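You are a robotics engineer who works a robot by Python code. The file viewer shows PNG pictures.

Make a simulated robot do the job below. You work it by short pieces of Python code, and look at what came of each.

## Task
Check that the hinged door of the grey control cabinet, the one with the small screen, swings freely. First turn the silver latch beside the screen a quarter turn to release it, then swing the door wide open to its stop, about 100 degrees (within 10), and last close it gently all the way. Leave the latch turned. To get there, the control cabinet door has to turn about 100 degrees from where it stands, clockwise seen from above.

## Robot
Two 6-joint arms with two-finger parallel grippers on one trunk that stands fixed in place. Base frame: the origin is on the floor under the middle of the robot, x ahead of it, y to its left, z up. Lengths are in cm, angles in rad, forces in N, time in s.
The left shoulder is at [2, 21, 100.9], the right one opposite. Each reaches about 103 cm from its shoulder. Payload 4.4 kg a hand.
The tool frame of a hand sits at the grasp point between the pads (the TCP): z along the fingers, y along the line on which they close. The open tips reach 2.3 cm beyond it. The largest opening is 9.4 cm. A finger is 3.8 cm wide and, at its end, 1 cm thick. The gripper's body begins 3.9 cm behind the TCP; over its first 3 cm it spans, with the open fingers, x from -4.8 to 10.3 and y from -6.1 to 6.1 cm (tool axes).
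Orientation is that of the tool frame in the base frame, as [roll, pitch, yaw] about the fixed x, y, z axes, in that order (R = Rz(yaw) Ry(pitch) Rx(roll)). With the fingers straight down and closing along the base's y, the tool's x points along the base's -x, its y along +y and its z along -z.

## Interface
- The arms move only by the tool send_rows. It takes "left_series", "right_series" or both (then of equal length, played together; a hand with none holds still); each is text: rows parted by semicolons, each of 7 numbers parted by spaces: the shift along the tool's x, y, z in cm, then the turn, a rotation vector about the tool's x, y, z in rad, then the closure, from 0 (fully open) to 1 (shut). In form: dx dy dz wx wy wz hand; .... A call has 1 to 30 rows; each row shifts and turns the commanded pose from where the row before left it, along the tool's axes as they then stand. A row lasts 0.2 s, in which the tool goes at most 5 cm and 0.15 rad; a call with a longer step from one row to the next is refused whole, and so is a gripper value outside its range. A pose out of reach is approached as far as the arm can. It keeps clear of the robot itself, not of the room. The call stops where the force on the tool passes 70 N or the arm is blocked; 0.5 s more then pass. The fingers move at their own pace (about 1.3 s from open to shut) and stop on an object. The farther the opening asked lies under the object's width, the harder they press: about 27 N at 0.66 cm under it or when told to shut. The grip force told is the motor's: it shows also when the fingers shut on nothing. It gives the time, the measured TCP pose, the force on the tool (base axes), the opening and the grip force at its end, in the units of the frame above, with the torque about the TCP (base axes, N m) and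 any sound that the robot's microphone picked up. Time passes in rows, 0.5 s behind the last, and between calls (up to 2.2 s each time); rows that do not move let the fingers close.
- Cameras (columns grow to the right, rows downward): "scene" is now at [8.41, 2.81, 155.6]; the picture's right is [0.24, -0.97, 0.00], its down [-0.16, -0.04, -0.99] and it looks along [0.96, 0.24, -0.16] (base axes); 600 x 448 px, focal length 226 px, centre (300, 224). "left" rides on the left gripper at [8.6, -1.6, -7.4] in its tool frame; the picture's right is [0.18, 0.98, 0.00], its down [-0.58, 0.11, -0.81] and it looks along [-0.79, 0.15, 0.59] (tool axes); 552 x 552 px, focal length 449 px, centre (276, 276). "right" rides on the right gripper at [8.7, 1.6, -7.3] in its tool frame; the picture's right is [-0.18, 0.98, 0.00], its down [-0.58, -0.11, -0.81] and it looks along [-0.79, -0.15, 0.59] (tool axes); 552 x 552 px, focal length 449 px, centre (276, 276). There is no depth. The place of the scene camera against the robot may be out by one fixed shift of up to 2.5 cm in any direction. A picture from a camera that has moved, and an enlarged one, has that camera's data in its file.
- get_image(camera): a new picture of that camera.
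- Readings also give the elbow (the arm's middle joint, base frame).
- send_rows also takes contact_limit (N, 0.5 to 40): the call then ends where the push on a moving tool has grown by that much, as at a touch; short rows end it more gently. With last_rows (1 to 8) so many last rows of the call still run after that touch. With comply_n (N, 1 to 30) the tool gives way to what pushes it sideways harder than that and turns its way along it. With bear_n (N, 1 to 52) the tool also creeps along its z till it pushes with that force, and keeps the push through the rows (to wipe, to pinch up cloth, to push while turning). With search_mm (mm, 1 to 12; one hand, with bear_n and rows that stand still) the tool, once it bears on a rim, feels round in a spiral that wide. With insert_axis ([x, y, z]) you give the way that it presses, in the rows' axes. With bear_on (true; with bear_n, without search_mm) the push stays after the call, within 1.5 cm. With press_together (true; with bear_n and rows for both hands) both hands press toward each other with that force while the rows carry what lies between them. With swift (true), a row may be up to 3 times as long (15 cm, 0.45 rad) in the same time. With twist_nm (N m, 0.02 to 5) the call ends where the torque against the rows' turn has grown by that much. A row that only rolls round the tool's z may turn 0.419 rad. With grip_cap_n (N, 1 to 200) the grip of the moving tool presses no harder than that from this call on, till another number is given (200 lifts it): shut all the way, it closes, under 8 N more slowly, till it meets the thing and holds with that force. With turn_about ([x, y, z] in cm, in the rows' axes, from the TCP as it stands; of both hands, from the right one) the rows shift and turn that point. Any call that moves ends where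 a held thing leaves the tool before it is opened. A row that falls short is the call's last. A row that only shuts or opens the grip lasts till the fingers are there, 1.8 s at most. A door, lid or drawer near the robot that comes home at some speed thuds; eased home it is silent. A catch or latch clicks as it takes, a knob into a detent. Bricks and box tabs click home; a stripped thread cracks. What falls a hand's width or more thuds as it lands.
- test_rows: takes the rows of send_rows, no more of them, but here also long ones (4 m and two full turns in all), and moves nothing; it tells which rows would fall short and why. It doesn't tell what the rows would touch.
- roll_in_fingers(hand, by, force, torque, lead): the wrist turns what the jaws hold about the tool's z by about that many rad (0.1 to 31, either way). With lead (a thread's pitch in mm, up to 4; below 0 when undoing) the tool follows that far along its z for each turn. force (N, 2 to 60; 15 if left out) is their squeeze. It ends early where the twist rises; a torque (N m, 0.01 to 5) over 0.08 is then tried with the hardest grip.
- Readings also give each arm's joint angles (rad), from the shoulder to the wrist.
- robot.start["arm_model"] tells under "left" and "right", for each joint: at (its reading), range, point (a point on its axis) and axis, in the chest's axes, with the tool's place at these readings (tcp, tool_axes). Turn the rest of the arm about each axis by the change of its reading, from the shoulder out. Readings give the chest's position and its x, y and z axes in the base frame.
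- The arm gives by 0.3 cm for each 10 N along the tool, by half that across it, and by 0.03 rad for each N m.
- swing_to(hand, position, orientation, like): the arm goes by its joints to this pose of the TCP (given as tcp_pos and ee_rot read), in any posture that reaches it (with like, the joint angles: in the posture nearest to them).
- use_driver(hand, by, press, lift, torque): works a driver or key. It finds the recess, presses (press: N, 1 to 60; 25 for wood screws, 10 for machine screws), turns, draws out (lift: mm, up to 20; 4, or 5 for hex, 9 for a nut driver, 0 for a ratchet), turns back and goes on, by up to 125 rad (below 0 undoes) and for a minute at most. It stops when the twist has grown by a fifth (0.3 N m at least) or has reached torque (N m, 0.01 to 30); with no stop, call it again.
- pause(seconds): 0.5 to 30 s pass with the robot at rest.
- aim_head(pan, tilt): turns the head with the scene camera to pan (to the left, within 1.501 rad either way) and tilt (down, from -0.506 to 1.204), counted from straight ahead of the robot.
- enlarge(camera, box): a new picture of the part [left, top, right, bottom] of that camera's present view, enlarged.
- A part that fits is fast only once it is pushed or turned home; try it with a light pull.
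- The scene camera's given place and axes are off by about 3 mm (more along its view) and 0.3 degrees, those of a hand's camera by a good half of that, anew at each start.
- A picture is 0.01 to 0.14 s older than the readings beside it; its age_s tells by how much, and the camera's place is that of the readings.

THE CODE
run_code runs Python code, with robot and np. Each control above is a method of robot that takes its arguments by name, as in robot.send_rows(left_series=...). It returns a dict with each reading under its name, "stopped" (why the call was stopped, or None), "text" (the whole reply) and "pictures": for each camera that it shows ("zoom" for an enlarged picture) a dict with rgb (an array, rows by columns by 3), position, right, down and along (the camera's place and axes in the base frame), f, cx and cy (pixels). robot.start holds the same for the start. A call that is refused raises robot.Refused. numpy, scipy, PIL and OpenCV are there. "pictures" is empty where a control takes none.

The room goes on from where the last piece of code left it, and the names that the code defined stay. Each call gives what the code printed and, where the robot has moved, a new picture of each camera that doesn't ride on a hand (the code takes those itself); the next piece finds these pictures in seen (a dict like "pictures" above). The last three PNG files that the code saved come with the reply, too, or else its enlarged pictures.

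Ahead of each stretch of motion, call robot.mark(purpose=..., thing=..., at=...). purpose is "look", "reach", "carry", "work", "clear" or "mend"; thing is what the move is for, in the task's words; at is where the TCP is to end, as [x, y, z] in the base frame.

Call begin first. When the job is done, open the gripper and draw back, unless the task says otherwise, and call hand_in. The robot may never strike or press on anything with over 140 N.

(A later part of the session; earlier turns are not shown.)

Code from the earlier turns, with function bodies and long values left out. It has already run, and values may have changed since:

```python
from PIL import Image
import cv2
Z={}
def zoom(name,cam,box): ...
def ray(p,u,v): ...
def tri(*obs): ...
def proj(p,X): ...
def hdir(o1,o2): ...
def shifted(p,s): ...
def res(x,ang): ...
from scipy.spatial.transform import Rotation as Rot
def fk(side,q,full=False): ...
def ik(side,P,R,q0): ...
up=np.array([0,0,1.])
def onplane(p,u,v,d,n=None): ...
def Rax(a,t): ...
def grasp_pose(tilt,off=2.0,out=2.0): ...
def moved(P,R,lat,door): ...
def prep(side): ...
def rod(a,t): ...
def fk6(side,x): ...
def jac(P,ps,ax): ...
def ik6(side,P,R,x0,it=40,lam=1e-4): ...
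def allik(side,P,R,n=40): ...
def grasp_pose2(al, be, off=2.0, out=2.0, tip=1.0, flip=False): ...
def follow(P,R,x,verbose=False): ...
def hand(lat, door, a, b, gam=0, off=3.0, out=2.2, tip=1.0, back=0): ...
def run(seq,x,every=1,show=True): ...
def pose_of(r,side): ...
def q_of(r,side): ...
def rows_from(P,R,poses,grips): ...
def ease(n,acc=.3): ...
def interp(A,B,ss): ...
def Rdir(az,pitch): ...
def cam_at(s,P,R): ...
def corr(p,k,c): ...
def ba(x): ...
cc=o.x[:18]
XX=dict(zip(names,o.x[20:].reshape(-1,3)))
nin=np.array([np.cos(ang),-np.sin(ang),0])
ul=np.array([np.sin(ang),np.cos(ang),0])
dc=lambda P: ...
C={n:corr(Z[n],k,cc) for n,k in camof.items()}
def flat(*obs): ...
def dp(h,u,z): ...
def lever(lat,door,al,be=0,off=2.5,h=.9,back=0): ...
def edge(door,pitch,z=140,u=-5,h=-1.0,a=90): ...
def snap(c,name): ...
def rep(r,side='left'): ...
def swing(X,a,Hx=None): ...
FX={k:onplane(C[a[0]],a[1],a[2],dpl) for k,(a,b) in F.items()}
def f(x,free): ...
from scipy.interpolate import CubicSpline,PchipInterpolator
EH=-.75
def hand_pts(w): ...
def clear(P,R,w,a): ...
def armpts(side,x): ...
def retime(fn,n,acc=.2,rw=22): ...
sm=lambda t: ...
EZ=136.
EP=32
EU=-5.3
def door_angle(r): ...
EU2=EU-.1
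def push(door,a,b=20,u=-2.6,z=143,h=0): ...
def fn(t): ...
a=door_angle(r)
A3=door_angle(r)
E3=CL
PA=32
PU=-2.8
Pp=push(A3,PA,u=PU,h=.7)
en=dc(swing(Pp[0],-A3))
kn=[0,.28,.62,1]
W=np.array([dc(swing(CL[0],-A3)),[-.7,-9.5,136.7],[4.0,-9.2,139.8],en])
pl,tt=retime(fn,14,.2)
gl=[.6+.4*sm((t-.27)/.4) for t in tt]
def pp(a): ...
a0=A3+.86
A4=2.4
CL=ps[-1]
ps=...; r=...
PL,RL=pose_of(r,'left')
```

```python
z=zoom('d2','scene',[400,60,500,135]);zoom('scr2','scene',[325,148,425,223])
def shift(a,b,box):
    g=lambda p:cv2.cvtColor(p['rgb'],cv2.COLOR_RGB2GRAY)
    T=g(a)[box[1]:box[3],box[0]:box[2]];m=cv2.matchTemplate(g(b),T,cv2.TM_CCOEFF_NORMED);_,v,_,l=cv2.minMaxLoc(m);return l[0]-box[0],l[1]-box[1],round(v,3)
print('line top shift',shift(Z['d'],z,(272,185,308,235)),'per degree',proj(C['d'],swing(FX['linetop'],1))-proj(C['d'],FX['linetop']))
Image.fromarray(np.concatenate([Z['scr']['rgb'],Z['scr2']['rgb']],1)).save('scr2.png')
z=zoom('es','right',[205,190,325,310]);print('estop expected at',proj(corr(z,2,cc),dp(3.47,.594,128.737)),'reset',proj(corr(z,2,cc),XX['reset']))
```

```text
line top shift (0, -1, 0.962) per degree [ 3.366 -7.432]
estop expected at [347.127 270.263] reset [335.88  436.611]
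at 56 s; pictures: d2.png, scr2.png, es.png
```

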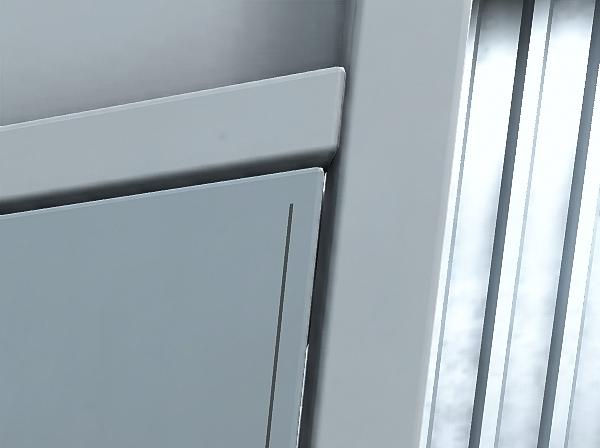

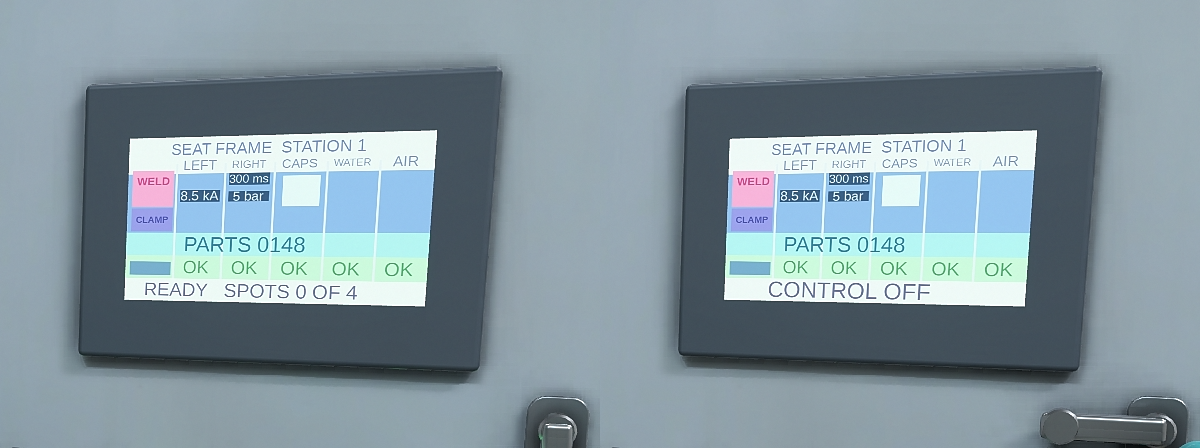

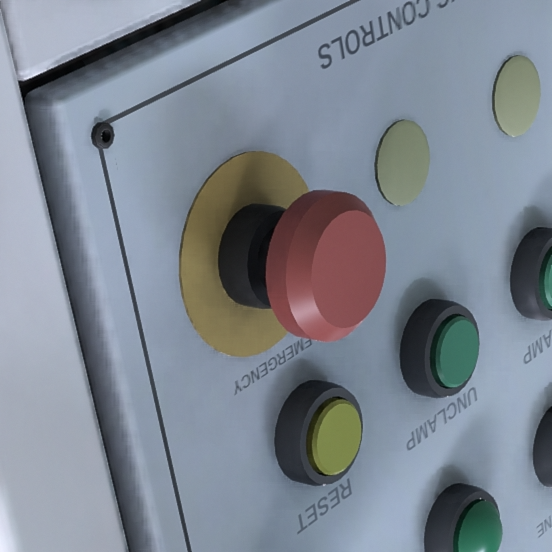

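```python
CL=pose_of(r,'left')
B=(CL[0]-nin*17+ul*2-up*2,CL[1])
robot.mark(purpose='clear',thing='hinged door of the grey control cabinet',at=B[0].round(1).tolist())
r=robot.send_rows(left_series=rows_from(*CL,interp(CL,B,ease(10,.35)),[1,1,.9,.75,.6,.45,.3,.15,0,0]));rep(r)
z=zoom('d3','scene',[400,60,500,135]);print(shift(Z['d'],z,(272,185,308,235)))
snap('left','l13');
```

```text
t 58.5 stopped None
   left_tcp_pos: [56.25, -12.39, 139.72]
   left_ee_rot: [-3.129, 1.221, -3.141]
   left_contact_force: [0.4, 0.0, 0.7]
   left_moment: [-0.02, -0.03, 0.0]
   left_gripper_width: 9.41
   left_gripper_force: 0.1
   left_joint angles: [-0.888, 0.414, 0.0, 1.719, -1.567, 0.92, 1.669]
   left_elbow: [16.18, 18.57, 145.4]
   left joints allow a turn about the tool's z of: [4.538, -1.222]
(0, 0, 0.991)
at 59 s; pictures: scene, d3.png, l13.png
```

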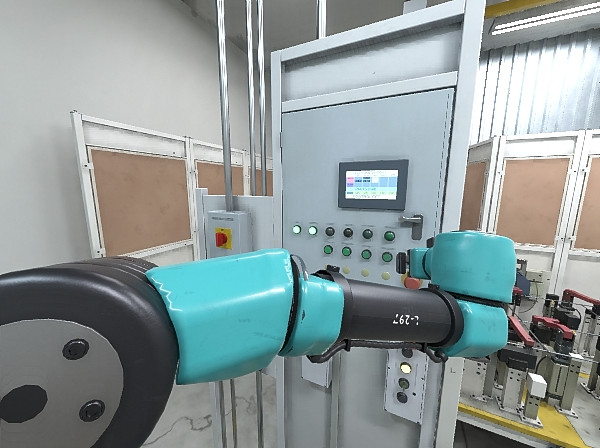

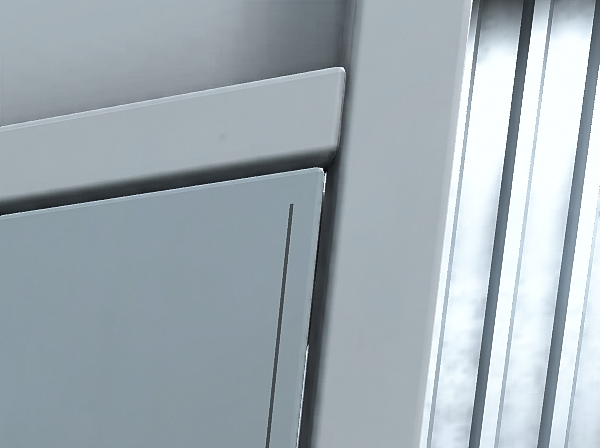

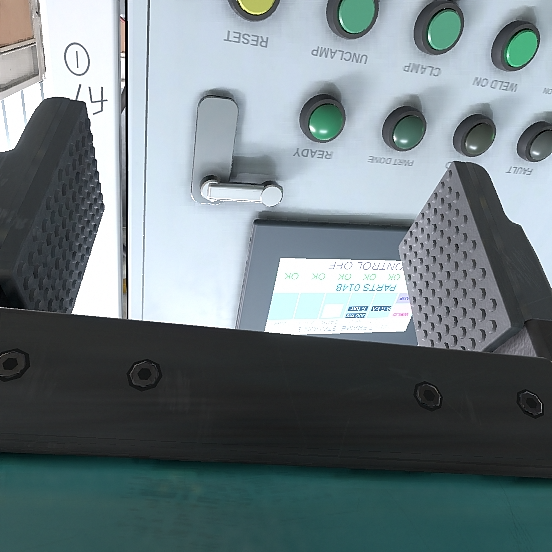

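Request:
hand_in()

```text
Handed in.
```

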